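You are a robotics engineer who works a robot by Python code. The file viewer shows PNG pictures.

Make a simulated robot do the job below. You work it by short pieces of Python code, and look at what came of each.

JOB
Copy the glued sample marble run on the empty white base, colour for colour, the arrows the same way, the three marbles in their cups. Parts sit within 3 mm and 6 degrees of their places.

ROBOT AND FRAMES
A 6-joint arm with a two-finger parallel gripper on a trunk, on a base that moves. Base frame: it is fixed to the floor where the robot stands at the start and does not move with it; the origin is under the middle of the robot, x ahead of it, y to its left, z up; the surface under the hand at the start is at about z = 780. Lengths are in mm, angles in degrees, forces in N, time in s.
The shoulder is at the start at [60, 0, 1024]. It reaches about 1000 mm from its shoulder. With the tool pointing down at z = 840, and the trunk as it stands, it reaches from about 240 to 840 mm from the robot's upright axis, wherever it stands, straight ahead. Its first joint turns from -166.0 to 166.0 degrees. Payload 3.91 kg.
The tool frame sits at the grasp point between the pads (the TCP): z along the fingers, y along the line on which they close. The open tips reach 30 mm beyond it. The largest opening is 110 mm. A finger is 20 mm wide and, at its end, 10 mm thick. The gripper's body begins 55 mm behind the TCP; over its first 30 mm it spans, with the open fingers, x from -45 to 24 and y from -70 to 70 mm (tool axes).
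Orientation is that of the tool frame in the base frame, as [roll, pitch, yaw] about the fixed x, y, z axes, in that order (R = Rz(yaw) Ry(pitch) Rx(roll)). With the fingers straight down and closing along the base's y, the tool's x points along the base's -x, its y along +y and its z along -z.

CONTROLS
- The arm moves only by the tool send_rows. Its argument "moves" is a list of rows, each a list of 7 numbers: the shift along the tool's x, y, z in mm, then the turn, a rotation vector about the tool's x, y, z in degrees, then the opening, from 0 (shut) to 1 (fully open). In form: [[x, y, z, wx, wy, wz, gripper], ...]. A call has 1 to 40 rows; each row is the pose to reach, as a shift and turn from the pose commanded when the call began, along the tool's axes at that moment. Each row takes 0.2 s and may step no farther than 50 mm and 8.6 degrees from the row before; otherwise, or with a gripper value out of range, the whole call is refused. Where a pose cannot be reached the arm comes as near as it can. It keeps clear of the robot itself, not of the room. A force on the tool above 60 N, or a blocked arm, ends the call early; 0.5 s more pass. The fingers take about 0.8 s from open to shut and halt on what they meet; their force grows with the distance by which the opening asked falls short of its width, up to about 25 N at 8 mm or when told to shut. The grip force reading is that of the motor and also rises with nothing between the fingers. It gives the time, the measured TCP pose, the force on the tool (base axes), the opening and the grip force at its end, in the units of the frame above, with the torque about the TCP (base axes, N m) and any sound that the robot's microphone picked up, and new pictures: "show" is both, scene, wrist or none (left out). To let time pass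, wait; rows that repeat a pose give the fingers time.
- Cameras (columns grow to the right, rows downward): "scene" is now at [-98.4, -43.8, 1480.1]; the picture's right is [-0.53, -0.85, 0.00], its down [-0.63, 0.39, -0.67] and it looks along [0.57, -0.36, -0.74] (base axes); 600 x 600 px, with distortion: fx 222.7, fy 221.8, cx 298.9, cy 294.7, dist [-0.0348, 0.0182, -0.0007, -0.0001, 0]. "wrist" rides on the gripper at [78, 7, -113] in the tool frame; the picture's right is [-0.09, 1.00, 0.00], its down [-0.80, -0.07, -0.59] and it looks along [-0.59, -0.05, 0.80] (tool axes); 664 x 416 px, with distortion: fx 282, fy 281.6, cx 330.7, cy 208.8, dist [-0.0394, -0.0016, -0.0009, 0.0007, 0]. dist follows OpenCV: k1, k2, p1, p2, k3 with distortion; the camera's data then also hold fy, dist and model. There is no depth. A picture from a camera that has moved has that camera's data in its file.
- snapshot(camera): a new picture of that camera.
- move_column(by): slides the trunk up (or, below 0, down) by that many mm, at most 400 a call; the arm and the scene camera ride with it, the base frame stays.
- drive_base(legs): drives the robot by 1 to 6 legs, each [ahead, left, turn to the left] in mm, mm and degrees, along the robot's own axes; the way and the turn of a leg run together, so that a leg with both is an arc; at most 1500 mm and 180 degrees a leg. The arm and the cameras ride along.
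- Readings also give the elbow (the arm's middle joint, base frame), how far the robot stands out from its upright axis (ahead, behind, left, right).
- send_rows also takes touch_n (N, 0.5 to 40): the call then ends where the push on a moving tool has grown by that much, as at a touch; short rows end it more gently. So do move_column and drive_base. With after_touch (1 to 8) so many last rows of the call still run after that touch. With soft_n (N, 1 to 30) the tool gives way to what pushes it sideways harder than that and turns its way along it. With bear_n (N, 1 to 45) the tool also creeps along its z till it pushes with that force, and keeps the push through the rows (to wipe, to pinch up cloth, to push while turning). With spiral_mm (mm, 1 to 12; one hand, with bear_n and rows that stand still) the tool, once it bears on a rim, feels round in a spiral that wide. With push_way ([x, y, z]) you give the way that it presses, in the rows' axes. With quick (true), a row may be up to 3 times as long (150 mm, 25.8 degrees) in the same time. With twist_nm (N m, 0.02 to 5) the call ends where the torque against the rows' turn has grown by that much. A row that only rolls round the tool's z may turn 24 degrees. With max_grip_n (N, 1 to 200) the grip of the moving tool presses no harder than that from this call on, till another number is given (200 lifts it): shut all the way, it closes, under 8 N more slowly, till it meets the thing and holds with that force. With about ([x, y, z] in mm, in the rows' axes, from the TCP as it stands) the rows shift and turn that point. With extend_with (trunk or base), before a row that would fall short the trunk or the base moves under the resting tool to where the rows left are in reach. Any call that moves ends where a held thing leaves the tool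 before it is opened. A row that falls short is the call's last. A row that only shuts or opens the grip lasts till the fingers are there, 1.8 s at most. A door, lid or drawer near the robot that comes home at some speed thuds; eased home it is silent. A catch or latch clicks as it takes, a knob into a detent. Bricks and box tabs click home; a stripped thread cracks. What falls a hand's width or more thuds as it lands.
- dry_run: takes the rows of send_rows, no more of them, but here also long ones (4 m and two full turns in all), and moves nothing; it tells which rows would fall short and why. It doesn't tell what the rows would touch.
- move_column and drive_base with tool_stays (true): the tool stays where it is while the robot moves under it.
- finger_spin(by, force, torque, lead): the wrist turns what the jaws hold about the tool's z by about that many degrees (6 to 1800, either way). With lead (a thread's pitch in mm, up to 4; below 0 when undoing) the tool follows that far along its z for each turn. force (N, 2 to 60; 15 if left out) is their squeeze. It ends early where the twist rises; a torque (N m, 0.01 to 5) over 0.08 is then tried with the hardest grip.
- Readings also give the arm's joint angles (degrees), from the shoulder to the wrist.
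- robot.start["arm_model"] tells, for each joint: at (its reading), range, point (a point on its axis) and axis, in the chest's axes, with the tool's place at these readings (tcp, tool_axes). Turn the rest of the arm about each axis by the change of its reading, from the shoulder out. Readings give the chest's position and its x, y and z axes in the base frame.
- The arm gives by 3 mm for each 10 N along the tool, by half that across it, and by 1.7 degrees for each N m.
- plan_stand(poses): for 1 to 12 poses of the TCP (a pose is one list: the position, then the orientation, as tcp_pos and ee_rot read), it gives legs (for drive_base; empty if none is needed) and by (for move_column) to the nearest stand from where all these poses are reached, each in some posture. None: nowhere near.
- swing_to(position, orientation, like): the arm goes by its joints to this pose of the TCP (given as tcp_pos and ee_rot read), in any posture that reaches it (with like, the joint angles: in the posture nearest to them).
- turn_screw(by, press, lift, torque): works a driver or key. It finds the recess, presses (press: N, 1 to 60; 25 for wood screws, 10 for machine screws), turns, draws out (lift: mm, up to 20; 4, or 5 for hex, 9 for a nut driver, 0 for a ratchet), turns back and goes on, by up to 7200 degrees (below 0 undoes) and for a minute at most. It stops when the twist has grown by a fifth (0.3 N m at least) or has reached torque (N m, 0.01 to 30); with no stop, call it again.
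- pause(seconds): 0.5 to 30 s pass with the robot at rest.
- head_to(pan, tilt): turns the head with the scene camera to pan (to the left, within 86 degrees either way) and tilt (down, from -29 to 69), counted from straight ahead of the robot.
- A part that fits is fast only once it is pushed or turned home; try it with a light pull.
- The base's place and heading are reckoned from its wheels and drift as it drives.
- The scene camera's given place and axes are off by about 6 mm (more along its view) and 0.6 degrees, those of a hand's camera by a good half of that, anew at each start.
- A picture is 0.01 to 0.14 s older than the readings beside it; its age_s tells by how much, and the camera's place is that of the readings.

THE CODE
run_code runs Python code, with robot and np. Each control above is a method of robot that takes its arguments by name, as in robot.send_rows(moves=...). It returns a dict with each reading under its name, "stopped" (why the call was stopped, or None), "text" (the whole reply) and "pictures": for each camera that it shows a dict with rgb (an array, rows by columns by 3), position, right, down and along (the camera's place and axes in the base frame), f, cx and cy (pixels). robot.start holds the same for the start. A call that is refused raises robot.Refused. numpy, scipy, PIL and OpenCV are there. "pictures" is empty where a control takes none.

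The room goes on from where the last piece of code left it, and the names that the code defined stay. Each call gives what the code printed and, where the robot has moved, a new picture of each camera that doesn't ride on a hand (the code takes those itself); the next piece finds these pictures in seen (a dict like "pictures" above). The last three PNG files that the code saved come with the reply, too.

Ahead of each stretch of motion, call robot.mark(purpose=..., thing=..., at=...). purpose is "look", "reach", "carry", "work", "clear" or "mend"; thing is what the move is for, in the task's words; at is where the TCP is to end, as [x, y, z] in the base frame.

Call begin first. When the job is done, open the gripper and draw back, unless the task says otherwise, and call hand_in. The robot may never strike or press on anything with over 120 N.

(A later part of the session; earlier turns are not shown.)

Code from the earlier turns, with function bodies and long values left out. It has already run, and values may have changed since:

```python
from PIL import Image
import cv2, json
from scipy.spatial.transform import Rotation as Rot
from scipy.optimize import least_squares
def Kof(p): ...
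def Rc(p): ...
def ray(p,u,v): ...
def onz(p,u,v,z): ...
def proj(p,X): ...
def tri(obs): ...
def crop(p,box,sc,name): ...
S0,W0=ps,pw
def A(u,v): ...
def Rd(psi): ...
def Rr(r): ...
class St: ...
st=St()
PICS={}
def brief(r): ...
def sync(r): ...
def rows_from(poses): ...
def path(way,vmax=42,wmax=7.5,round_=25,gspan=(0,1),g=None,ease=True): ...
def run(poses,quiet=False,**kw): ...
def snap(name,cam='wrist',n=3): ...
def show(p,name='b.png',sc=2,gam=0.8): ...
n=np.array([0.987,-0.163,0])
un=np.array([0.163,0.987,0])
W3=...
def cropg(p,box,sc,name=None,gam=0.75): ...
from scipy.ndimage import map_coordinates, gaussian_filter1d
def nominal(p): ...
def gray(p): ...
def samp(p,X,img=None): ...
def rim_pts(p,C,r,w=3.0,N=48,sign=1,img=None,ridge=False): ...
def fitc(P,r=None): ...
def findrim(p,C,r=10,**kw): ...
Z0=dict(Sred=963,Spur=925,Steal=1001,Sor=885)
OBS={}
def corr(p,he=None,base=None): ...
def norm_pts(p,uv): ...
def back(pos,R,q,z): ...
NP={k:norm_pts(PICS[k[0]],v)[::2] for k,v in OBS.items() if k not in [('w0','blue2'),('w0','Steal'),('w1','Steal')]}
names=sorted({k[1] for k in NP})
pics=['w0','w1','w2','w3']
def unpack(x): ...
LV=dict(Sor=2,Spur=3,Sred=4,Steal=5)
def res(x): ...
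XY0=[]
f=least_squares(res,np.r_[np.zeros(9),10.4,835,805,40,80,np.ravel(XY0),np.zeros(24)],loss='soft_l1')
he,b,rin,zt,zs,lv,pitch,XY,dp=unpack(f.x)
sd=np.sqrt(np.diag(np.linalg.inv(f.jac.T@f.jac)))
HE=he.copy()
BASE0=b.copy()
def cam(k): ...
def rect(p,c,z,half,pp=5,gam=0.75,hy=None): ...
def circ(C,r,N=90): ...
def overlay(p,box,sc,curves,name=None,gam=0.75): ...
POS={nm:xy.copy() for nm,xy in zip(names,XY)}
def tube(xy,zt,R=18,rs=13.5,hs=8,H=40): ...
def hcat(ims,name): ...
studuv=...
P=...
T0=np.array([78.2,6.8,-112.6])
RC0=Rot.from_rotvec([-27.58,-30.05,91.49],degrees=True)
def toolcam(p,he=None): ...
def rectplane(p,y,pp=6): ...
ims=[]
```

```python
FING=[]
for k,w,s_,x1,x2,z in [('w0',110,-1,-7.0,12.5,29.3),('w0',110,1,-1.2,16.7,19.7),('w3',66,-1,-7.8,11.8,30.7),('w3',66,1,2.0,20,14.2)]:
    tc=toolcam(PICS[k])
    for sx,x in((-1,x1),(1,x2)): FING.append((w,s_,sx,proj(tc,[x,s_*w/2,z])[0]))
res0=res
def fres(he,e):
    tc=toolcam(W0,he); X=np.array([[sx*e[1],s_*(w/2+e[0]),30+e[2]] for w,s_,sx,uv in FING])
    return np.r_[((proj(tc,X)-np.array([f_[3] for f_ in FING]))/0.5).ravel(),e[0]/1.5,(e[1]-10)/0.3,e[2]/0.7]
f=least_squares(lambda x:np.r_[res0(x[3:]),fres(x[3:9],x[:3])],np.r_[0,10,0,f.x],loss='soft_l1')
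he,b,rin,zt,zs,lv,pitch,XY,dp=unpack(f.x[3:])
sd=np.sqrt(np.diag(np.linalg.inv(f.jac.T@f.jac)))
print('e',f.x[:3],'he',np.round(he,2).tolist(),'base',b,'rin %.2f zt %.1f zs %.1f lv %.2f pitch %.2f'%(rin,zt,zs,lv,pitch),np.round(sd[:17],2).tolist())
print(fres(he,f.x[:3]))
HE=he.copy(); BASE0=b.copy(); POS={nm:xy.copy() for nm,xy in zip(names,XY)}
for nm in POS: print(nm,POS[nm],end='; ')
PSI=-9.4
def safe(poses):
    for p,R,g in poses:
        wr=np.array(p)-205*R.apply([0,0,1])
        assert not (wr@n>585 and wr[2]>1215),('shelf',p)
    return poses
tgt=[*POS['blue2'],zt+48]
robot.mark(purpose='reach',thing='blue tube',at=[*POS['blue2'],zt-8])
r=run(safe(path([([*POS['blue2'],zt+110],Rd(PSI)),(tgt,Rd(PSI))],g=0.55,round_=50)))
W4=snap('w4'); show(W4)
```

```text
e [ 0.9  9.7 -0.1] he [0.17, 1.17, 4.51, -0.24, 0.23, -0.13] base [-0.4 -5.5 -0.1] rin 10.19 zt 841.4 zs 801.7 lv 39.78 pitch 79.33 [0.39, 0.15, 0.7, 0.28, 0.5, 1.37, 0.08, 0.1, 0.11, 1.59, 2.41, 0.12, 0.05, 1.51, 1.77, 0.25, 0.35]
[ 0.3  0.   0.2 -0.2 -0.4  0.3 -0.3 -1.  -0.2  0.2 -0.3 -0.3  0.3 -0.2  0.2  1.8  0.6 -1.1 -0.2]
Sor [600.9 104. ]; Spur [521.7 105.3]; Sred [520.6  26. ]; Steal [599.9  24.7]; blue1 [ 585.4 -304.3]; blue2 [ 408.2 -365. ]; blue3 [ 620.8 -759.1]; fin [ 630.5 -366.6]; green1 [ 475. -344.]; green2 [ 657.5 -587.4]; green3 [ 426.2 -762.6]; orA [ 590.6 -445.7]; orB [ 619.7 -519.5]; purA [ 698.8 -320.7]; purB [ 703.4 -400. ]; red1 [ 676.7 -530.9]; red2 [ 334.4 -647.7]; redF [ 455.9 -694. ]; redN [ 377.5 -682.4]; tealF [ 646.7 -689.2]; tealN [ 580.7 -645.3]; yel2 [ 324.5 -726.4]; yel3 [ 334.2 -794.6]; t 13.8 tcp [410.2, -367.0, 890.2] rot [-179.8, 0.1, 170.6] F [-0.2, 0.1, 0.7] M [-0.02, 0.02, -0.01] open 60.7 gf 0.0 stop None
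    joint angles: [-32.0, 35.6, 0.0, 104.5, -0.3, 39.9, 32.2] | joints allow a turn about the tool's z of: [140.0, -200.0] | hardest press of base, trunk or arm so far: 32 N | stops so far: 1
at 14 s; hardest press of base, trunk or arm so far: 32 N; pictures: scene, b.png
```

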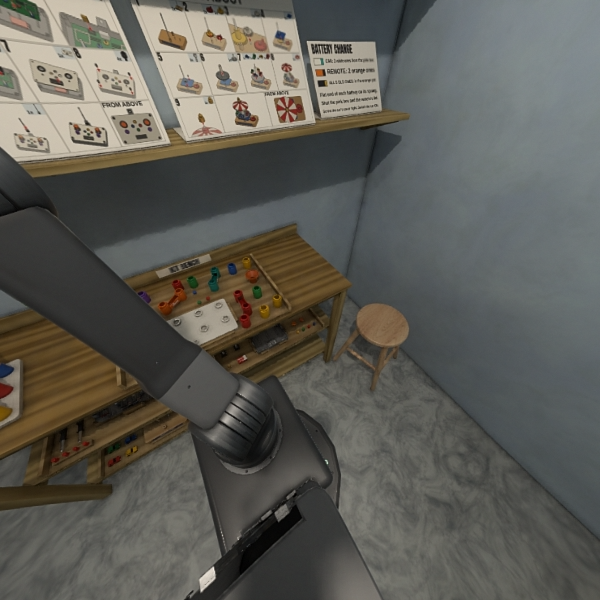

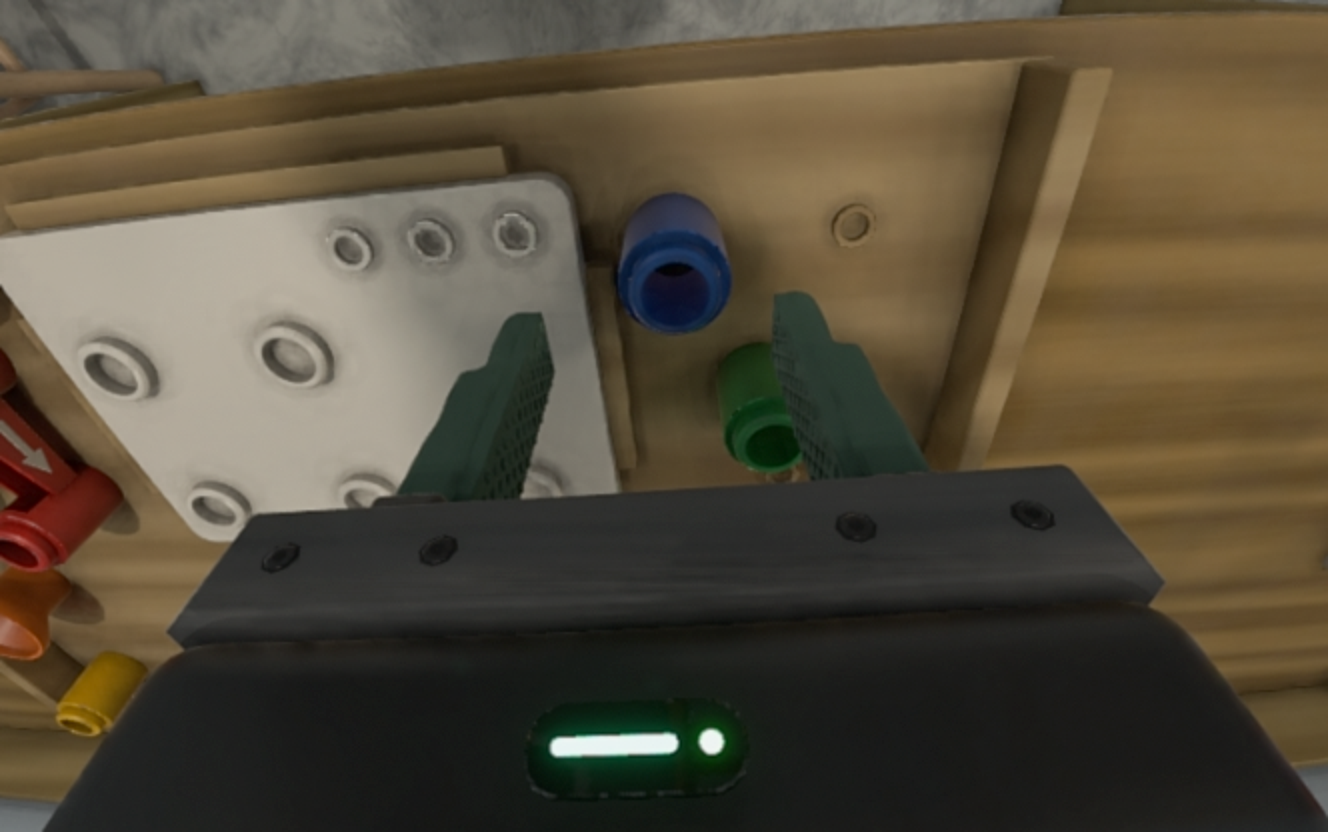

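```python
print(nominal(W4)[0],np.round(nominal(W4)[1].as_rotvec(degrees=True)*100))
ZST=811.
for k,uv in studuv.items(): POS[k]=onz(cam('w3'),*uv,ZST if k[0]=='s' else 806)[:2]
def fz(nm,zt_,zs_,zst):
    if nm in LV: return zs_+40*LV[nm]
    if nm[0]=='s' and nm[1].isdigit(): return zst+40*(int(nm.split('_')[1]) if '_' in nm else 0)
    return zt_
def addobs(k,nms,verbose=True):
    for nm in nms:
        z=fz(nm,zt,zs,ZST); C,rr,e,pts=findrim(cam(k),[*POS[nm],z],r=10.2)
        good=e<0.45 and abs(rr-10.2)<0.7 and len(pts)>30
        if verbose: print(k,nm,C,'d',C[:2]-POS[nm],round(rr,2),round(e,2),len(pts),good)
        if good: OBS[k,nm]=pts; NP[k,nm]=norm_pts(PICS[k],pts)[::2]
addobs('w3',['s1','s2','s3','s4','s5']); addobs('w4',['blue2','s3','s4','s5']); addobs('w1',['s1','s2'])
def BA(verbose=True):
    global HE,BASE0,zt,zs,ZST,RIN,DP
    nms=sorted({k[1] for k in NP}); pk=sorted({k[0] for k in NP}); ni={a:i for i,a in enumerate(nms)}
    base={k:(np.array(PICS[k]['position'],float),Rc(PICS[k])) for k in pk}
    pairs=[(a,b_) for a,b_ in [('purA','purB'),('orA','orB'),('redN','redF'),('tealN','tealF'),('Sred','Spur'),('Sred','Steal'),('Spur','Sor'),('Sor','Steal'),('s1','s2'),('s2','s3'),('s3','s5'),('s4','s5'),('s2','s4')] if a in ni and b_ in ni]
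    def un_(x): return x[:3],x[3:9],x[9:12],x[12],x[13],x[14],x[15],x[16],x[17:17+2*len(nms)].reshape(-1,2),x[17+2*len(nms):].reshape(-1,6)
    def rs(x):
        e,he,b,rin,zt_,zs_,zst,rst,XY,dp=un_(x); out=[he[:3]/2.5,he[3:]/0.3,b/[20,20,1],(dp/[.3,.3,.3,.04,.04,.04]).ravel(),fres(he,e)]
        cams={}
        for i,k in enumerate(pk):
            h=he+dp[i]; pos,R=base[k]; pos=pos+R@h[:3]; R=R@Rot.from_rotvec(h[3:],degrees=True).as_matrix()
            if k in('w0','w1','w2'):
                Q=Rot.from_euler('z',b[2],degrees=True).as_matrix(); c=np.array([500,-400,0.]); pos=Q@(pos-c)+c+[b[0],b[1],0]; R=Q@R
            cams[k]=(pos,R)
        for (k,nm),q in NP.items():
            isst=nm in('s1','s2','s3','s4','s5')
            P,t=back(*cams[k],q,fz(nm,zt_,zs_,zst)); out.append((np.hypot(*(P[:,:2]-XY[ni[nm]]).T)-(rst if isst else rin))/t*282/(1.0 if isst else 0.6))
        out.append([(np.linalg.norm(XY[ni[a]]-XY[ni[b_]])-80)/0.15 for a,b_ in pairs])
        return np.concatenate(out)
    x0=np.r_[1,9.7,0,HE,BASE0,10.2,zt,zs,ZST,10.2,np.ravel([POS[a] for a in nms]),np.zeros(6*len(pk))]
    f=least_squares(rs,x0,loss='soft_l1',max_nfev=15)
    e,HE,BASE0,RIN,zt,zs,ZST,rst,XY,dp=un_(f.x); DP=dict(zip(pk,dp))
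    for a in nms: POS[a]=XY[ni[a]].copy()
    sd=np.sqrt(np.diag(np.linalg.inv(f.jac.T@f.jac)))
    if verbose: print('e',e,'he',np.round(HE,2).tolist(),'+-',np.round(sd[3:9],2).tolist(),'rin %.2f rst %.2f zt %.1f(%.1f) zs %.1f zst %.1f(%.1f)'%(RIN,rst,zt,sd[13],zs,ZST,sd[15]),'rms %.2f'%np.std(f.fun))
BA()
for nm in ['blue2','s1','s2','s3','s4','s5']: print(nm,POS[nm],round(POS[nm]@n[:2],1),round(POS[nm]@un[:2],1))
print({k:np.round(v,2).tolist() for k,v in DP.items()})
overlay(cam('w4'),np.array((20,80,400,290)),3.8,tube(POS['blue2'],zt,R=17.3)+[circ([*POS[k],ZST],r_,30) for k in('s1','s2','s3','s4','s5') for r_ in(10.2,13.5)],'a.png');
```

```text
[  79.6    6.2 -111.5] [-2751. -3005.  9151.]
w3 s1 [ 502.4 -454.8  811. ] d [-0.4  0.4] 10.33 0.15 48 True
w3 s2 [ 489.1 -533.4  811. ] d [0.8 1.3] 10.18 0.51 48 False
w3 s3 [ 475.4 -612.2  811. ] d [ 1.3 -0.6] 10.06 0.2 48 True
w3 s4 [ 410.5 -519.9  811. ] d [0.5 0.7] 10.26 0.2 48 True
w3 s5 [ 396.7 -598.7  811. ] d [ 0.4 -0.9] 9.9 0.31 48 True
w4 blue2 [ 406.  -362.2  841.4] d [-2.2  2.8] 10.36 0.58 47 False
w4 s3 [ 473.1 -610.4  811. ] d [-1.   1.2] 10.25 0.19 48 True
w4 s4 [ 408.4 -518.3  811. ] d [-1.6  2.3] 10.31 0.08 48 True
w4 s5 [ 394.8 -597.   811. ] d [-1.4  0.8] 10.31 0.13 48 True
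w1 s1 [ 502.1 -459.   811. ] d [-0.7 -3.8] 10.23 0.13 48 True
w1 s2 [ 488.7 -537.7  811. ] d [ 0.4 -3. ] 10.3 0.22 48 True
e [ 1.3  9.7 -0.6] he [-0.16, 1.72, 2.76, -0.2, 0.36, -0.24] +- [0.26, 0.55, 1.23, 0.07, 0.08, 0.09] rin 10.27 rst 10.29 zt 840.0(1.2) zs 800.7 zst 811.6(1.3) rms 0.34
blue2 [ 407.1 -362.8] 460.9 -291.7
s1 [ 501.2 -453.8] 568.6 -366.2
s2 [ 487.9 -532.7] 568.4 -446.2
s3 [ 474.4 -611.5] 568.0 -526.3
s4 [ 409.1 -519.3] 488.4 -445.9
s5 [ 395.6 -598.2] 487.9 -526.0
{'w0': [-0.04, -0.12, 0.51, -0.0, 0.0, -0.03], 'w1': [0.36, -0.08, -0.47, 0.01, 0.05, 0.02], 'w2': [-0.12, 0.5, -0.12, -0.03, -0.05, 0.01], 'w3': [-0.02, -0.22, -0.04, 0.03, -0.0, -0.01], 'w4': [0.02, 0.43, 0.08, -0.01, 0.01, -0.01]}
at 14 s; hardest press of base, trunk or arm so far: 32 N; pictures: a.png
```

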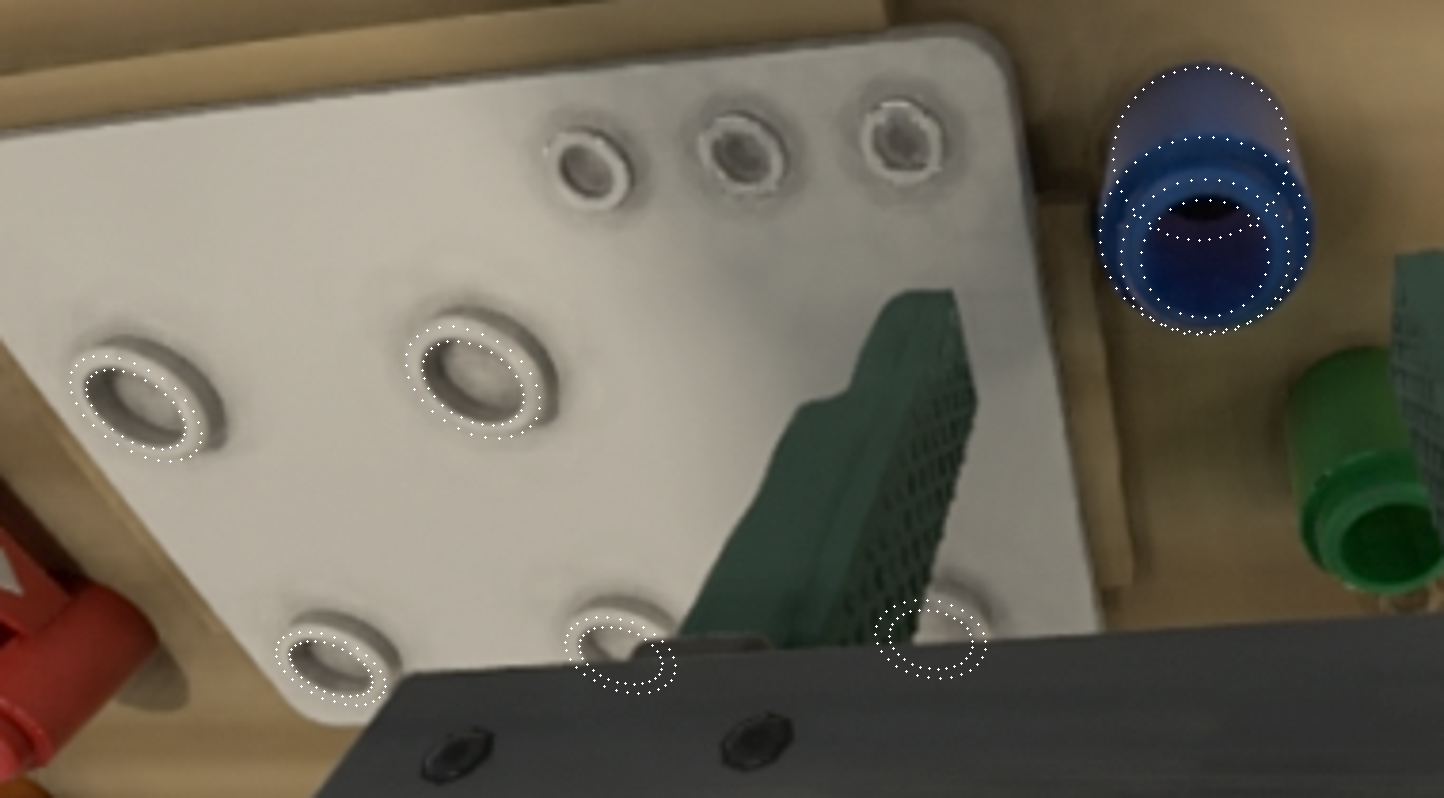

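```python
def tcp_of(p):
    Rt=Rc(p)@RC0.as_matrix().T; return np.array(p['position'])-Rt@T0, Rot.from_matrix(Rt)
def resync(p): st.p,st.R=tcp_of(p)
def lum(p): return p['rgb'].astype(float)@np.array([.3,.5,.2])
for im in (gray(W4),lum(W4),W4['rgb'][...,1].astype(float),W4['rgb'][...,2].astype(float)):
    print(findrim(cam('w4'),[*POS['blue2'],zt],r=10.2,img=im)[:3])
print(tcp_of(W4)[0],tcp_of(W4)[1].as_euler('xyz',degrees=True),st.p)
C=findrim(cam('w4'),[*POS['blue2'],zt],r=10.2,img=W4['rgb'][...,1].astype(float))[0]
off=st.p-tcp_of(W4)[0]
g=np.r_[C[:2],zt-8]+off
poses=path([(g,Rd(PSI))],vmax=22,g=0.45)
poses+=[(g,Rd(PSI),0.0)]
r=run(poses,show='wrist')
p=r['pictures']['wrist']; p['tcp']=np.array(r['tcp_pos']); p['R']=Rr(r); print(nominal(p)[0],np.round(nominal(p)[1].as_rotvec(degrees=True)*100))
W5=snap('w5'); print(nominal(W5)[0],tcp_of(W5)[0],st.p); show(W5)
```

```text
(array([ 406.7, -362.3,  840. ]), np.float64(10.553662673660723), np.float64(0.6188217392390288))
(array([ 407.6, -363. ,  840. ]), np.float64(11.292732767946891), np.float64(0.8202100133302229))
(array([ 406.7, -362.3,  840. ]), np.float64(10.553286578335113), np.float64(0.6232717894500481))
(array([ 406.6, -362.3,  840. ]), np.float64(10.475583711263843), np.float64(0.08152521316928457))
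[ 408.6 -367.5  889. ] [-179.8    0.1  170.6] [ 408.2 -365.   889.4]
t 16.1 tcp [407.4, -360.5, 831.8] rot [-179.8, -0.1, 170.7] F [-0.2, 0.6, -0.1] M [0.0, 0.0, -0.02] open 34.8 gf 24.9 stop None
    joint angles: [-33.1, 43.3, 0.0, 105.6, 0.0, 31.2, 33.1] | joints allow a turn about the tool's z of: [140.0, -200.0] | hardest press of base, trunk or arm so far: 32 N | stops so far: 1
[  78.9    6.7 -112.5] [-2751. -3003.  9161.]
[  78.9    6.7 -112.5] [ 406.6 -360.6  831.6] [ 406.4 -359.9  832.4]
at 16 s; hardest press of base, trunk or arm so far: 32 N; pictures: scene, b.png
```

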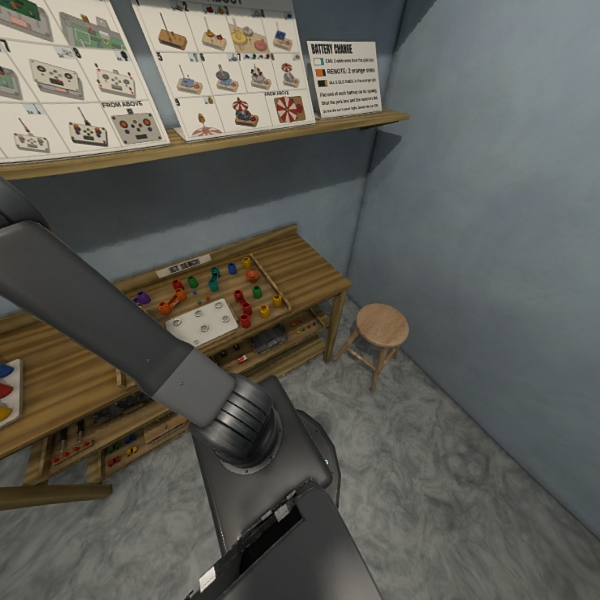

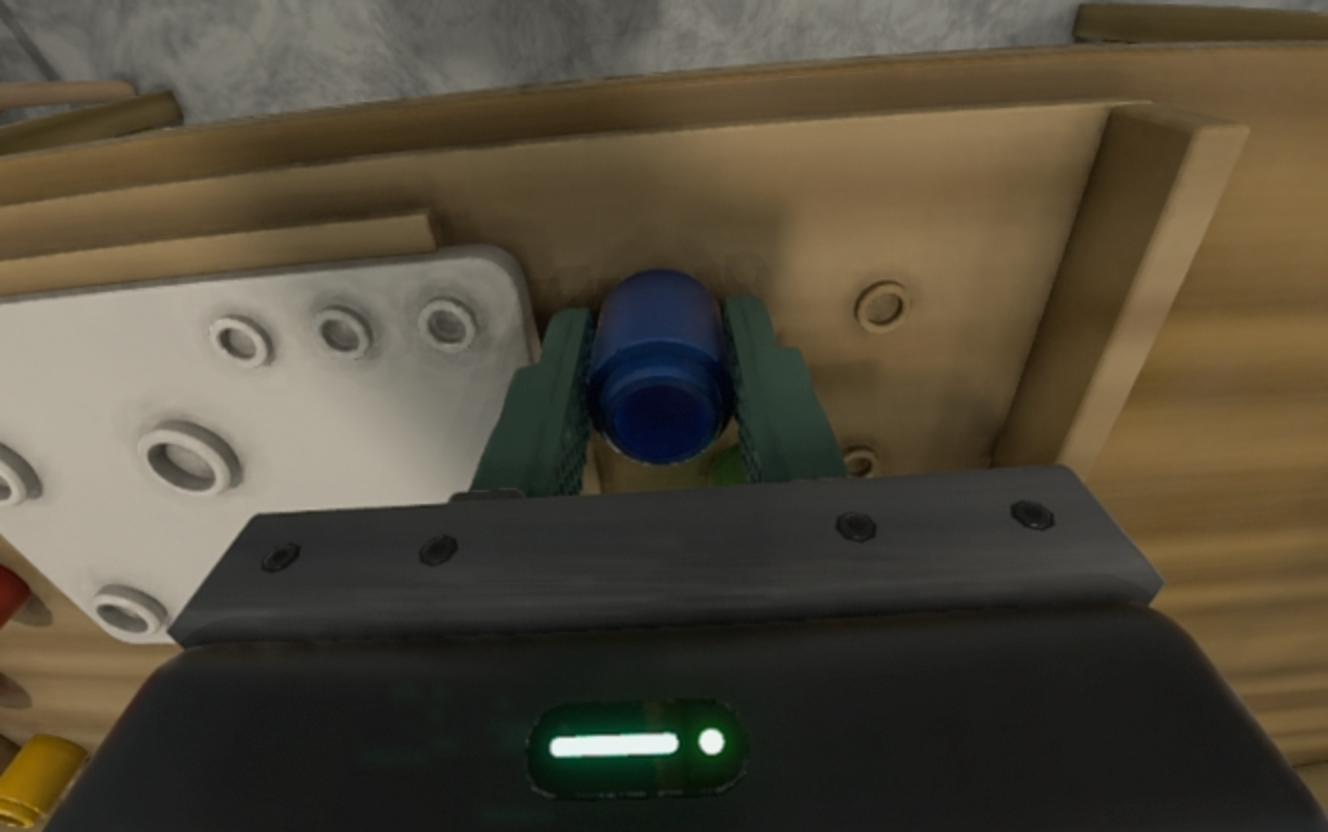

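```python
def vch(p): return p['rgb'].max(2).astype(float)
def addobs(k,nms,verbose=True,tol=0.45,maxd=4):
    for nm in nms:
        z=fz(nm,zt,zs,ZST)
        try: C,rr,e,pts=findrim(cam(k),[*POS[nm],z],r=10.25,img=vch(PICS[k]))
        except Exception as ex: print(nm,'fail'); continue
        good=e<tol and abs(rr-10.25)<0.6 and len(pts)>36 and np.linalg.norm(C[:2]-POS[nm])<maxd
        if verbose: print(k,nm,C,'d',C[:2]-POS[nm],round(rr,2),round(e,2),len(pts),good)
        if good: OBS[k,nm]=pts; NP[k,nm]=norm_pts(PICS[k],pts)[::2]
addobs('w4',['blue2']); addobs('w5',['s2','s4','s3']); BA()
def inhand(k,ztop,guess=(0,0)):
    p=cam(k); t,R=tcp_of(PICS[k]); C0=t+R.apply([guess[0],guess[1],0]); 
    C,rr,e,pts=findrim(p,[C0[0],C0[1],ztop],r=10.25,img=vch(p))
    return R.inv().apply(C-t),rr,e,C
h,rr,e,C=inhand('w5',zt); print('in hand',h,rr,e,C,POS['blue2'])
overlay(cam('w5'),np.array((270,120,390,250)),7,tube(C[:2],zt,R=17.5),'a.png',gam=0.6)
for nm in ['s1','s2','s3','s4','s5']: print(nm,POS[nm],round(POS[nm]@n[:2],1),round(POS[nm]@un[:2],1))
```

```text
w4 blue2 [ 408.6 -362.9  840. ] d [ 1.5 -0.1] 11.94 0.88 46 False
w5 s2 [ 486.3 -534.3  811.6] d [-1.7 -1.6] 9.69 0.86 37 False
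w5 s4 [ 409.9 -520.3  811.6] d [ 0.9 -0.9] 10.37 0.08 48 True
w5 s3 [ 475.3 -612.4  811.6] d [ 0.9 -0.8] 10.18 0.2 48 True
e [ 1.3  9.8 -0.6] he [-0.07, 1.63, 2.75, -0.24, 0.32, -0.21] +- [0.25, 0.54, 1.22, 0.07, 0.08, 0.09] rin 10.26 rst 10.28 zt 840.2(1.2) zs 800.7 zst 811.9(1.2) rms 0.34
in hand [-2.1 -1.7 -8.6] 11.891005128269459 0.7379172512051997 [ 408.4 -362.6  840.2] [ 407.4 -363.1]
s1 [ 501.4 -454. ] 568.9 -366.4
s2 [ 488.2 -532.9] 568.7 -446.4
s3 [ 474.6 -611.7] 568.2 -526.4
s4 [ 409.3 -519.5] 488.7 -446.0
s5 [ 395.8 -598.4] 488.1 -526.1
at 16 s; hardest press of base, trunk or arm so far: 32 N; pictures: a.png
```

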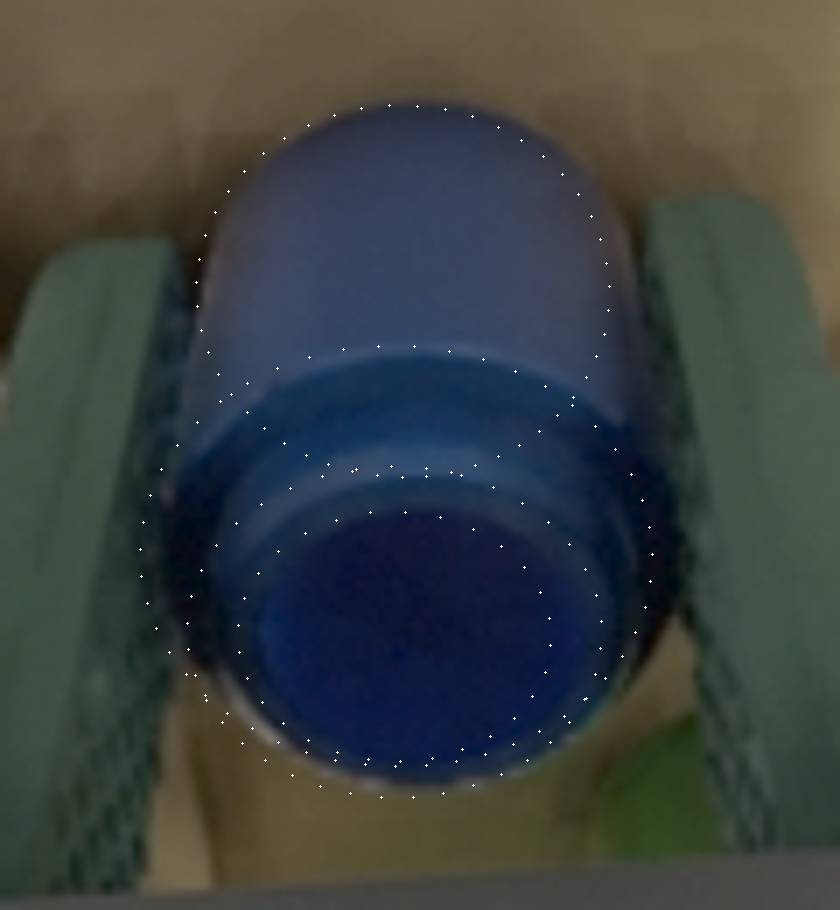

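```python
from scipy.ndimage import gaussian_filter
from scipy.optimize import minimize
def grads(p):
    src=PICS[p] if isinstance(p,str) else p
    if 'gx' not in src:
        I=np.sqrt(src['rgb'].astype(float)+4)
        src['gx']=np.stack([gaussian_filter(I[...,c],0.8,order=(0,1)) for c in range(3)],-1).astype(np.float32)
        src['gy']=np.stack([gaussian_filter(I[...,c],0.8,order=(1,0)) for c in range(3)],-1).astype(np.float32)
    return src['gx'],src['gy']
def cscore(p,G,C,r,arc=None,N=60,ax=None):
    if arc is None: t=np.arange(N)*2*np.pi/N
    else:
        d=np.array(p['position'])[:2]-C[:2]; a0=np.arctan2(d[1],d[0]); t=a0+np.radians(np.linspace(-arc,arc,N//2))
    X=np.c_[C[0]+r*np.cos(t),C[1]+r*np.sin(t),np.full(len(t),C[2])]; X2=np.c_[C[0]+r*np.cos(t+.01),C[1]+r*np.sin(t+.01),np.full(len(t),C[2])]
    uv=proj(p,np.r_[X,X2]); a,b_=uv[:len(t)],uv[len(t):]; tn=b_-a; tn/=np.linalg.norm(tn,axis=1)[:,None]
    gx=np.stack([map_coordinates(G[0][...,c],[a[:,1],a[:,0]],order=1,mode='nearest') for c in range(3)],-1)
    gy=np.stack([map_coordinates(G[1][...,c],[a[:,1],a[:,0]],order=1,mode='nearest') for c in range(3)],-1)
    g=np.linalg.norm(gx*tn[:,1:2]-gy*tn[:,0:1],axis=1); return np.sqrt(g).mean()
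DIM=dict(R=17.5,rs=13.3,hs=7.5,H=40,ri=10.25)
def tscore(p,G,x,y,z,D=DIM,bottom=True):
    s=2*cscore(p,G,np.array([x,y,z]),D['ri'])+cscore(p,G,np.array([x,y,z]),D['rs'])+cscore(p,G,np.array([x,y,z-D['hs']]),D['R'],arc=80)
    if bottom: s+=cscore(p,G,np.array([x,y,z-D['hs']-D['H']]),D['R'],arc=60)
    return s
def fittube(k,xy,z,span=3,bottom=True,freez=False):
    p=cam(k); G=grads(k); best=max((tscore(p,G,xy[0]+a,xy[1]+b_,z,bottom=bottom),a,b_) for a in np.arange(-span,span+.1,.75) for b_ in np.arange(-span,span+.1,.75))
    x0=np.array([xy[0]+best[1],xy[1]+best[2]])
    f=minimize(lambda x:-tscore(p,G,*x,z,bottom=bottom),x0,method='Nelder-Mead',options=dict(initial_simplex=[x0,x0+[.4,0],x0+[0,.4]],xatol=.02,fatol=1e-4))
    return np.r_[f.x,z],-f.fun
sets=[('w5','blue2'),('w4','blue2'),('w2','blue1'),('w0','green1'),('w3','yel2'),('w3','green3')]
Cs=[fittube(k,POS[nm],zt)[0] for k,nm in sets]; print(Cs)
cs=[(cam(k),grads(k)) for k,_ in sets]
def obj(x):
    D=dict(R=x[0],rs=x[1],hs=x[2],H=x[3],ri=x[4]); return -sum(tscore(p,G,*(C[:2]+x[5+2*i:7+2*i]),zt,D) for i,((p,G),C) in enumerate(zip(cs,Cs)))
f2=minimize(obj,np.r_[17.5,13.3,7.5,40,10.25,np.zeros(12)],method='Powell',bounds=[(16.5,18.5),(12.3,14.2),(6,10),(37,43),(9.6,11)]+[(-1,1)]*12,options=dict(maxiter=4,xtol=.02))
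print(np.round(f2.x,2).tolist())
DIM.update(R=f2.x[0],rs=f2.x[1],hs=f2.x[2],H=f2.x[3],ri=f2.x[4])
C,s=fittube('w5',POS['blue2'],zt); t,R=tcp_of(W5); print(C,R.inv().apply(C-t))
def tb(C): return tube(C[:2],C[2],R=DIM['R'],rs=DIM['rs'],hs=DIM['hs'],H=DIM['H'])
C4,_=fittube('w4',POS['blue2'],zt); print(C4)
hcat([overlay(cam('w5'),np.array((280,120,380,245)),7,tb(C),gam=0.6),overlay(cam('w4'),np.array((290,85,390,185)),7,tb(C4),gam=0.6)],'a.png')
```

```text
[array([ 408.9, -360.8,  840.2]), array([ 406.5, -362.3,  840.2]), array([ 585.3, -300.6,  840.2]), array([ 474.3, -341.8,  840.2]), array([ 324.2, -727. ,  840.2]), array([ 426.6, -763.2,  840.2])]
[17.7, 14.2, 7.07, 40.59, 10.21, -0.09, -0.01, -0.01, 0.1, 0.08, -0.17, 0.13, -0.05, -0.01, -0.17, 0.09, -0.25]
[ 408.8 -360.9  840.2] [-2.2  0.1 -8.7]
[ 406.5 -362.2  840.2]
at 16 s; hardest press of base, trunk or arm so far: 32 N; pictures: a.png
```

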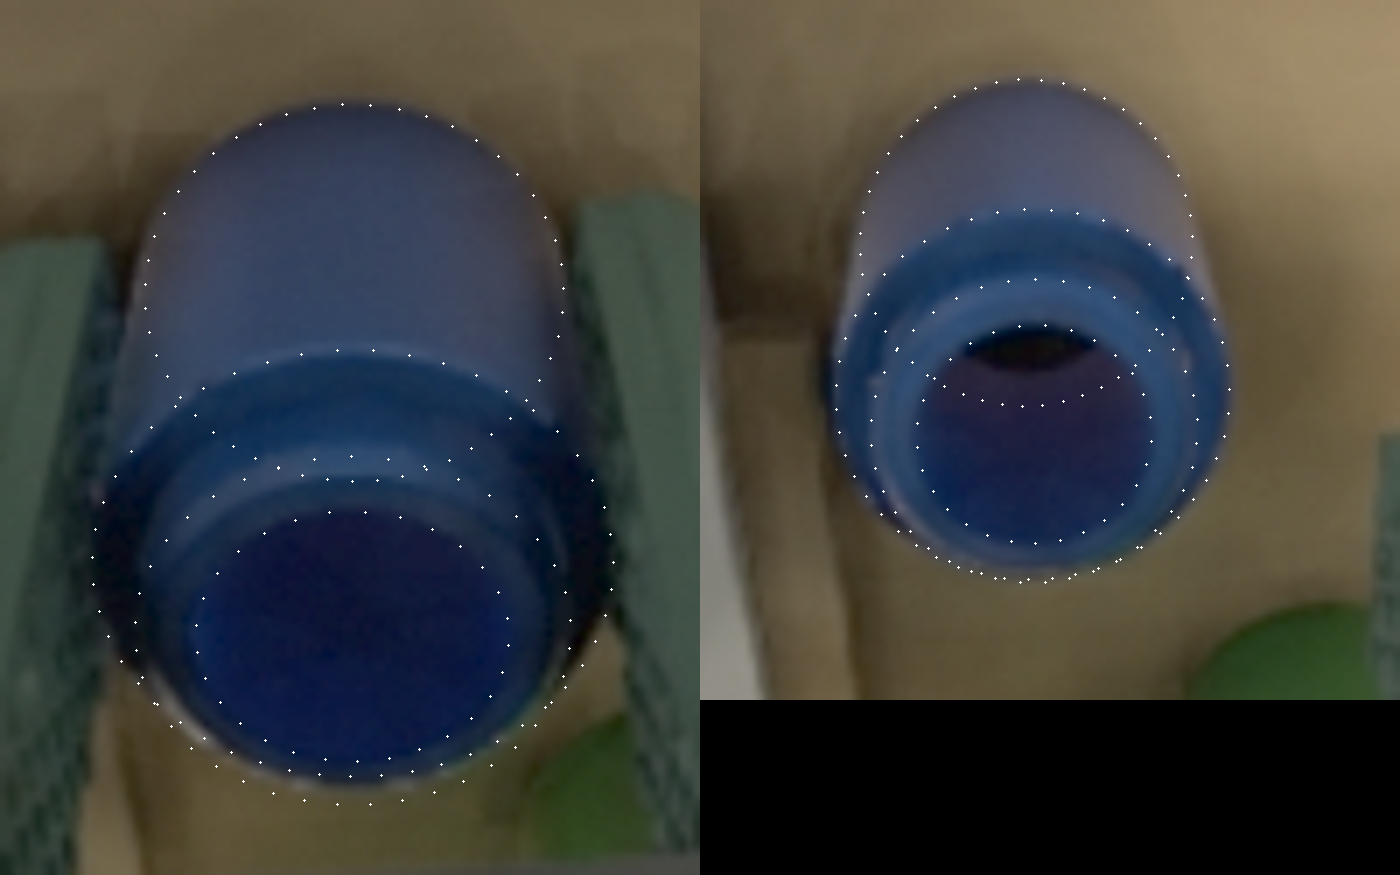

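```python
DIM.update(R=17.7,rs=14.0,hs=7.3,H=40.2,ri=10.25)
hold=np.array([-1.6,0.1,-8.5])   # spigot top centre in tool axes
tgt=np.r_[POS['s1'],ZST+7+47.5]-Rd(PSI).apply(hold); print(tgt)
robot.mark(purpose='carry',thing='blue tube',at=[float(x) for x in tgt-[0,0,14]])
r=run(safe(path([(st.p+[0,0,55],Rd(PSI)),(tgt+[0,0,28],Rd(PSI)),(tgt,Rd(PSI))],vmax=35,round_=25)))
W6=snap('w6'); print(tcp_of(W6)[0]); show(W6)
addobs('w6',['s2','s3','s4','s5'])
```

```text
[ 499.8 -453.8  857.9]
t 18.1 tcp [500.1, -455.6, 858.0] rot [-179.8, -0.1, 170.7] F [-0.1, -0.1, 0.7] M [0.0, 0.0, 0.03] open 34.8 gf 24.6 stop None
    joint angles: [-17.9, 45.7, 0.0, 91.2, -0.1, 43.1, 18.0] | joints allow a turn about the tool's z of: [150.0, -190.0] | hardest press of base, trunk or arm so far: 32 N | stops so far: 1
[ 500.9 -455.9  858.8]
w6 s2 [ 490.2 -534.3  811.9] d [ 2.  -1.4] 10.51 0.07 48 True
w6 s3 [ 476.7 -614.   811.9] d [ 2.  -2.2] 10.46 0.09 48 True
w6 s4 [ 410.6 -520.8  811.9] d [ 1.3 -1.3] 10.5 0.04 33 False
w6 s5 [ 397.1 -600.4  811.9] d [ 1.4 -2. ] 10.48 0.06 29 False
at 18 s; hardest press of base, trunk or arm so far: 32 N; pictures: scene, b.png
```

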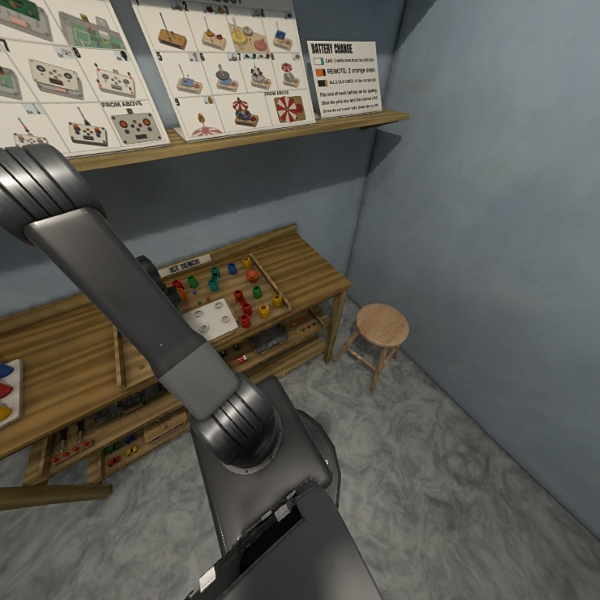

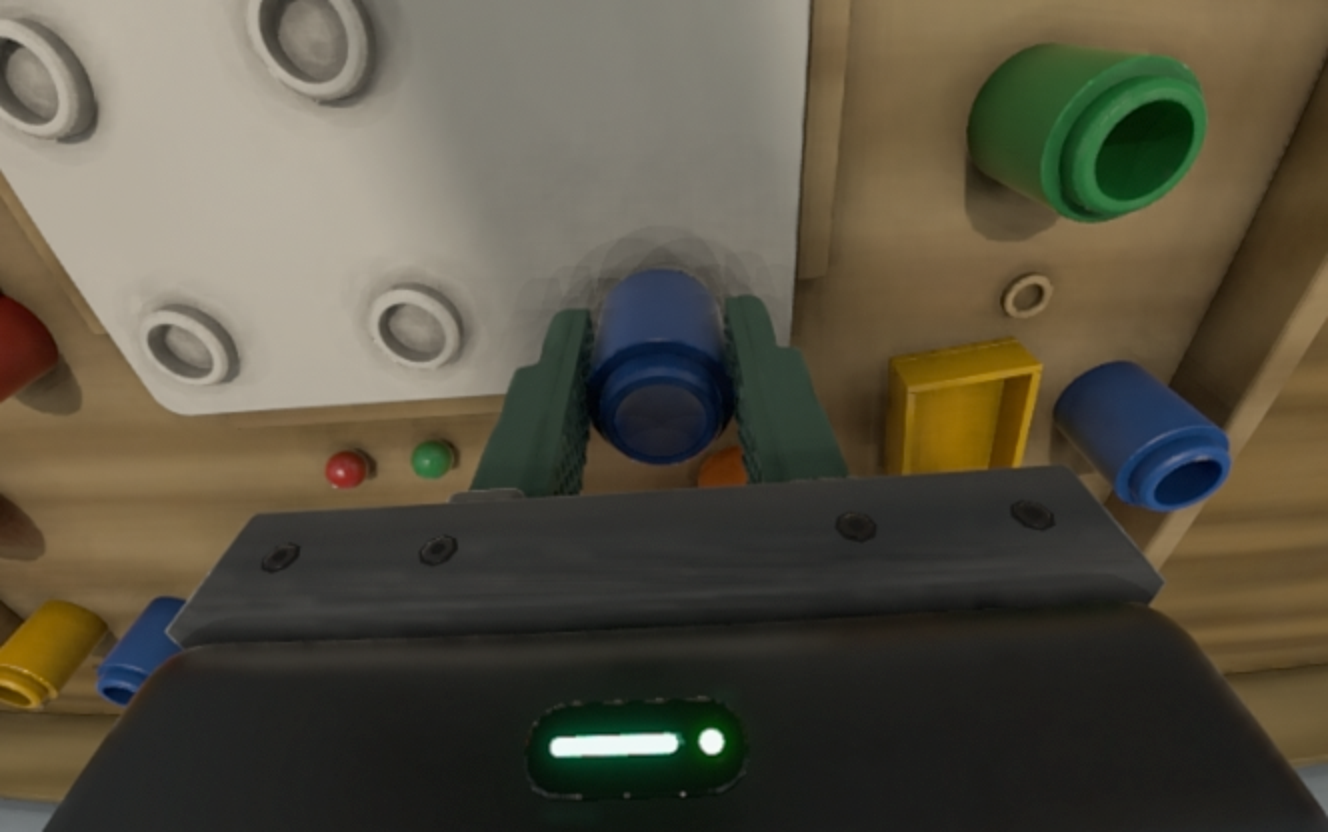

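```python
import inspect
def addobs(k,nms,verbose=True,tol=0.4,maxd=4.5):
    for nm in nms:
        z=fz(nm,zt,zs,ZST); best=None
        isst=nm in('s1','s2','s3','s4','s5')
        c0=np.r_[POS[nm],z]
        if not isst: c0=fittube(k,POS[nm],z,bottom='_' not in nm)[0]
        for img in ([gray(PICS[k])] if isst else [PICS[k]['rgb'][...,c].astype(float) for c in range(3)]):
            try:
                if isst: C,rr,e,pts=findrim(cam(k),c0,r=10.3,img=img)
                else:
                    P,pts=rim_pts(cam(k),c0,10.3,1.6,img=img); c,rr,e=fitc(P); C=np.r_[c,z]
            except Exception as ex: continue
            if len(pts)>26 and abs(rr-10.3)<0.6 and (best is None or e<best[2]): best=(C,rr,e,pts)
        if best is None: print(k,nm,'none',c0); continue
        C,rr,e,pts=best; good=e<tol and np.linalg.norm(C[:2]-POS[nm])<maxd
        if verbose: print(k,nm,C,'d',C[:2]-POS[nm],round(rr,2),round(e,2),len(pts),good)
        if good: OBS[k,nm]=pts; NP[k,nm]=norm_pts(PICS[k],pts)[::2]
addobs('w6',['s4','s5','green1','blue1']); addobs('w4',['blue2'])
def BA(verbose=True,sp=0.6,sr=0.06):
    global HE,BASE0,zt,zs,ZST,RIN,DP
    nms=sorted({k[1] for k in NP}); pk=sorted({k[0] for k in NP}); ni={a:i for i,a in enumerate(nms)}
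    base={k:(np.array(PICS[k]['position'],float),Rc(PICS[k])) for k in pk}
    pairs=[(a,b_) for a,b_ in [('purA','purB'),('orA','orB'),('redN','redF'),('tealN','tealF'),('Sred','Spur'),('Sred','Steal'),('Spur','Sor'),('Sor','Steal'),('s1','s2'),('s2','s3'),('s3','s5'),('s4','s5'),('s2','s4')] if a in ni and b_ in ni]
    def un_(x): return x[:3],x[3:9],x[9:12],x[12],x[13],x[14],x[15],x[16],x[17:17+2*len(nms)].reshape(-1,2),x[17+2*len(nms):].reshape(-1,6)
    def rs(x):
        e,he,b,rin,zt_,zs_,zst,rst,XY,dp=un_(x); out=[he[:3]/2.5,he[3:]/0.3,b/[20,20,1],(dp/[sp,sp,sp,sr,sr,sr]).ravel(),fres(he,e)]
        cams={}
        for i,k in enumerate(pk):
            h=he+dp[i]; pos,R=base[k]; pos=pos+R@h[:3]; R=R@Rot.from_rotvec(h[3:],degrees=True).as_matrix()
            if k in('w0','w1','w2'):
                Q=Rot.from_euler('z',b[2],degrees=True).as_matrix(); c=np.array([500,-400,0.]); pos=Q@(pos-c)+c+[b[0],b[1],0]; R=Q@R
            cams[k]=(pos,R)
        for (k,nm),q in NP.items():
            isst=nm in('s1','s2','s3','s4','s5')
            P,t=back(*cams[k],q,fz(nm,zt_,zs_,zst)); out.append((np.hypot(*(P[:,:2]-XY[ni[nm]]).T)-(rst if isst else rin))/t*282/0.6)
        out.append([(np.linalg.norm(XY[ni[a]]-XY[ni[b_]])-80)/0.1 for a,b_ in pairs])
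        if 's1' in ni: out.append(np.r_[XY[ni['s1']]+XY[ni['s3']]-2*XY[ni['s2']],XY[ni['s2']]+XY[ni['s5']]-XY[ni['s3']]-XY[ni['s4']],(XY[ni['s1']]-XY[ni['s3']])@(XY[ni['s3']]-XY[ni['s5']])/160]/0.1)
        return np.concatenate(out)
    x0=np.r_[1,9.7,0,HE,BASE0,10.3,zt,zs,ZST,10.3,np.ravel([POS[a] for a in nms]),np.ravel([DP.get(k,np.zeros(6)) for k in pk])]
    f=least_squares(rs,x0,loss='soft_l1',max_nfev=15)
    e,HE,BASE0,RIN,zt,zs,ZST,rst,XY,dp=un_(f.x); DP=dict(zip(pk,dp))
    for a in nms: POS[a]=XY[ni[a]].copy()
    sd=np.sqrt(np.diag(np.linalg.inv(f.jac.T@f.jac)))
    if verbose: print('e',e,'he',np.round(HE,2).tolist(),'+-',np.round(sd[3:9],2).tolist(),'rin %.2f rst %.2f zt %.1f(%.1f) zs %.1f zst %.1f(%.1f)'%(RIN,rst,zt,sd[13],zs,ZST,sd[15]),'rms %.2f'%np.std(f.fun))
BA()
print({k:np.round(v,2).tolist() for k,v in DP.items()})
def cam(k): return corr(PICS[k],HE+DP.get(k,np.zeros(6)),BASE0 if k in('w0','w1','w2') else None)
def tcpk(k): return tcp_of(corr(PICS[k],DP.get(k,np.zeros(6))))
for k in('w4','w5','w6'): print(k,tcpk(k)[0],PICS[k]['tcp'])
C,_=fittube('w5',POS['blue2']+[1,1],zt); t,R=tcpk('w5'); hold=R.inv().apply(C-t); print('hold',hold,C,POS['blue2'])
t,R=tcpk('w6'); C=t+R.apply(hold); C,_=fittube('w6',C[:2],C[2]); print('tube top',C,'stud',POS['s1'],ZST,R.inv().apply(C-t),R.as_euler('xyz',degrees=True))
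```

```text
w6 s4 [ 410.6 -520.7  811.9] d [ 1.3 -1.2] 10.51 0.04 33 True
w6 s5 [ 397.2 -600.4  811.9] d [ 1.4 -2.1] 10.47 0.06 29 True
w6 green1 [ 476.6 -340.5  840.2] d [1.9 1.2] 10.49 0.06 48 True
w6 blue1 [ 589.1 -300.   840.2] d [3.3 1.6] 10.34 0.18 48 True
w4 blue2 [ 406.5 -362.3  840.2] d [-0.9  0.8] 10.46 0.09 48 True
e [ 1.1  9.7 -0.3] he [-0.01, 1.22, 3.65, -0.3, 0.3, -0.18] +- [0.25, 0.51, 1.38, 0.06, 0.08, 0.09] rin 10.29 rst 10.34 zt 839.7(1.4) zs 799.9 zst 811.1(1.4) rms 0.36
{'w0': [0.13, 0.02, 0.34, 0.0, -0.0, -0.02], 'w1': [0.44, -0.06, -0.99, 0.01, 0.06, 0.03], 'w2': [-0.32, 0.71, -0.5, -0.03, -0.04, -0.02], 'w3': [0.02, -0.12, -0.55, 0.04, 0.0, -0.01], 'w4': [-0.35, 0.88, 0.86, -0.03, 0.0, -0.04], 'w5': [0.28, -0.14, 0.05, -0.01, -0.0, 0.0], 'w6': [0.04, -1.91, 0.37, 0.01, 0.01, 0.04]}
w4 [ 409.7 -368.1  888.9] [ 410.2 -367.   890.2]
w5 [ 406.6 -360.3  831.5] [ 407.4 -360.5  831.8]
w6 [ 499.6 -455.6  857.4] [ 500.1 -455.6  858. ]
hold [-2.3  0.1 -8.2] [ 408.9 -360.6  839.7] [ 407.8 -363. ]
tube top [ 501.5 -455.7  865.6] stud [ 502.1 -454.2] 811.0701509691215 [-1.9  0.1 -8.2] [-179.9   -0.   170.6]
at 18 s; hardest press of base, trunk or arm so far: 32 N; pictures: none, as the robot has not moved
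```

```python
d=np.r_[0.6,1.4,0]; p0=st.p+d
robot.mark(purpose='work',thing='blue tube',at=[float(x) for x in p0-[0,0,14.5]])
poses=[(p0-[0,0,z],Rd(PSI),0.0) for z in (3,6,8,10,12,14,16,18,20)]
r=run(poses,touch_n=14)
print(r['text'])
W7=snap('w7'); show(W7)
```

```text
t 20.6 tcp [501.6, -454.7, 843.9] rot [179.9, 0.0, 170.8] F [-0.1, 0.7, 2.5] M [0.01, -0.03, 0.01] open 34.8 gf 25.1 stop stopped in row 9: the force on the tool changed by as much as was asked; the commanded pose now lies on the row's line, as far along as the tool got
    joint angles: [-17.8, 47.3, 0.0, 91.2, 0.2, 41.3, 17.6] | joints allow a turn about the tool's z of: [150.0, -190.0] | hardest press of base, trunk or arm so far: 32 N | stops so far: 1 | stopped in row 9: the force on the tool changed by as much as was asked; the commanded pose now lies on the row's line, as far along as the tool got
t: 20.6
tcp_pos: [501.6, -454.7, 843.9]
ee_rot: [179.9, 0.0, 170.8]
wrist_force: [-0.1, 0.7, 2.5]
moment: [0.01, -0.03, 0.01]
opening: 34.8
finger_force: 25.1
joint angles: [-17.8, 47.3, 0.0, 91.2, 0.2, 41.3, 17.6]
elbow: [290.2, -421.7, 1351.7]
joints allow a turn about the tool's z of: [150.0, -190.0]
trunk travel left (down, up): [-440.0, 100.0]
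robot x, y, heading: [-46.9, -451.6, -9.4]
stands out: [586.0, 280.0, 280.0, 280.0]
chest position: [-44.9, -452.6, 1024.3]
chest axes: [[0.9868, -0.1618, -0.0011], [0.1618, 0.9868, -0.0005], [0.0011, 0.0004, 1.0]]
head pan, tilt: [-31.9, 47.8]
hardest press of base, trunk or arm so far: 32 N
stops so far: 1
stopped in row 9: the force on the tool changed by as much as was asked; the commanded pose now lies on the row's line, as far along as the tool got
at 21 s; hardest press of base, trunk or arm so far: 32 N; pictures: scene, b.png
```

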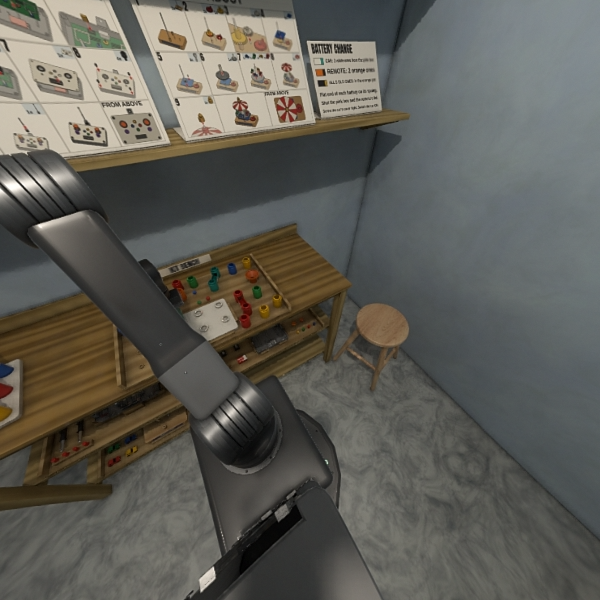

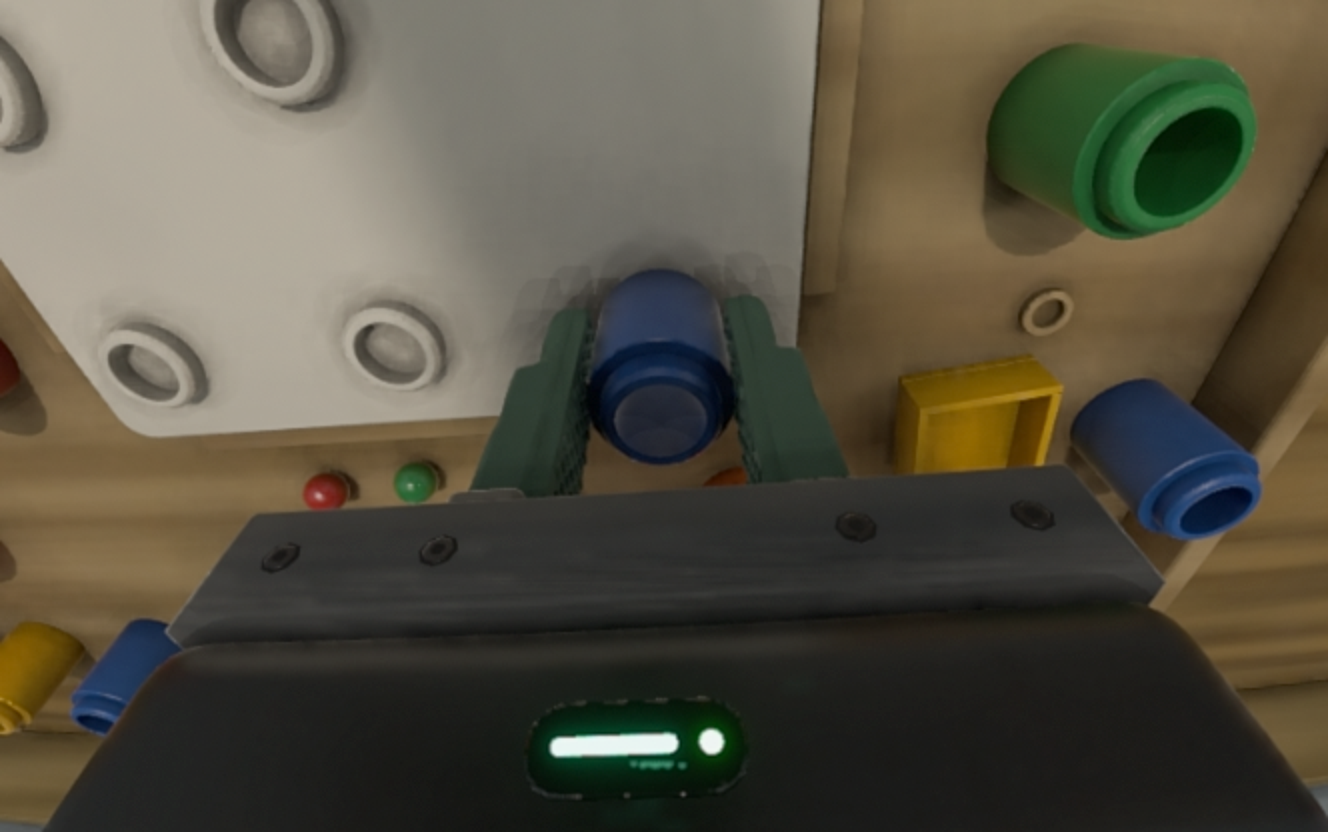

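```python
p0=st.p.copy(); R0=st.R
r=run([(p0-[0,0,z],R0,0.0) for z in (3,6,7,7,7)])
r=run([(p0+[0,0,z],R0,0.0) for z in (-2,1,1.8,1.8,1.8)])
```

```text
t 21.7 tcp [501.4, -454.7, 843.8] rot [179.8, 0.2, 170.8] F [-1.3, -0.9, 18.7] M [-0.01, 0.06, 0.03] open 34.8 gf 24.9 stop None
    mean force: [-0.52, -0.06, 19.78] | joint angles: [-17.9, 47.5, 0.0, 91.2, 0.0, 41.1, 17.7] | joints allow a turn about the tool's z of: [150.0, -190.0] | hardest press of base, trunk or arm so far: 32 N | stops so far: 1
t 22.8 tcp [500.8, -452.8, 845.7] rot [180.0, 0.1, 170.7] F [0.7, -0.4, -1.0] M [0.01, 0.06, -0.03] open 34.8 gf 24.9 stop None
    mean force: [-0.04, -0.23, -0.5] | joint angles: [-18.0, 47.1, 0.0, 91.3, 0.2, 41.4, 17.8] | joints allow a turn about the tool's z of: [150.0, -190.0] | hardest press of base, trunk or arm so far: 32 N | stops so far: 1
at 23 s; hardest press of base, trunk or arm so far: 32 N; pictures: scene
```

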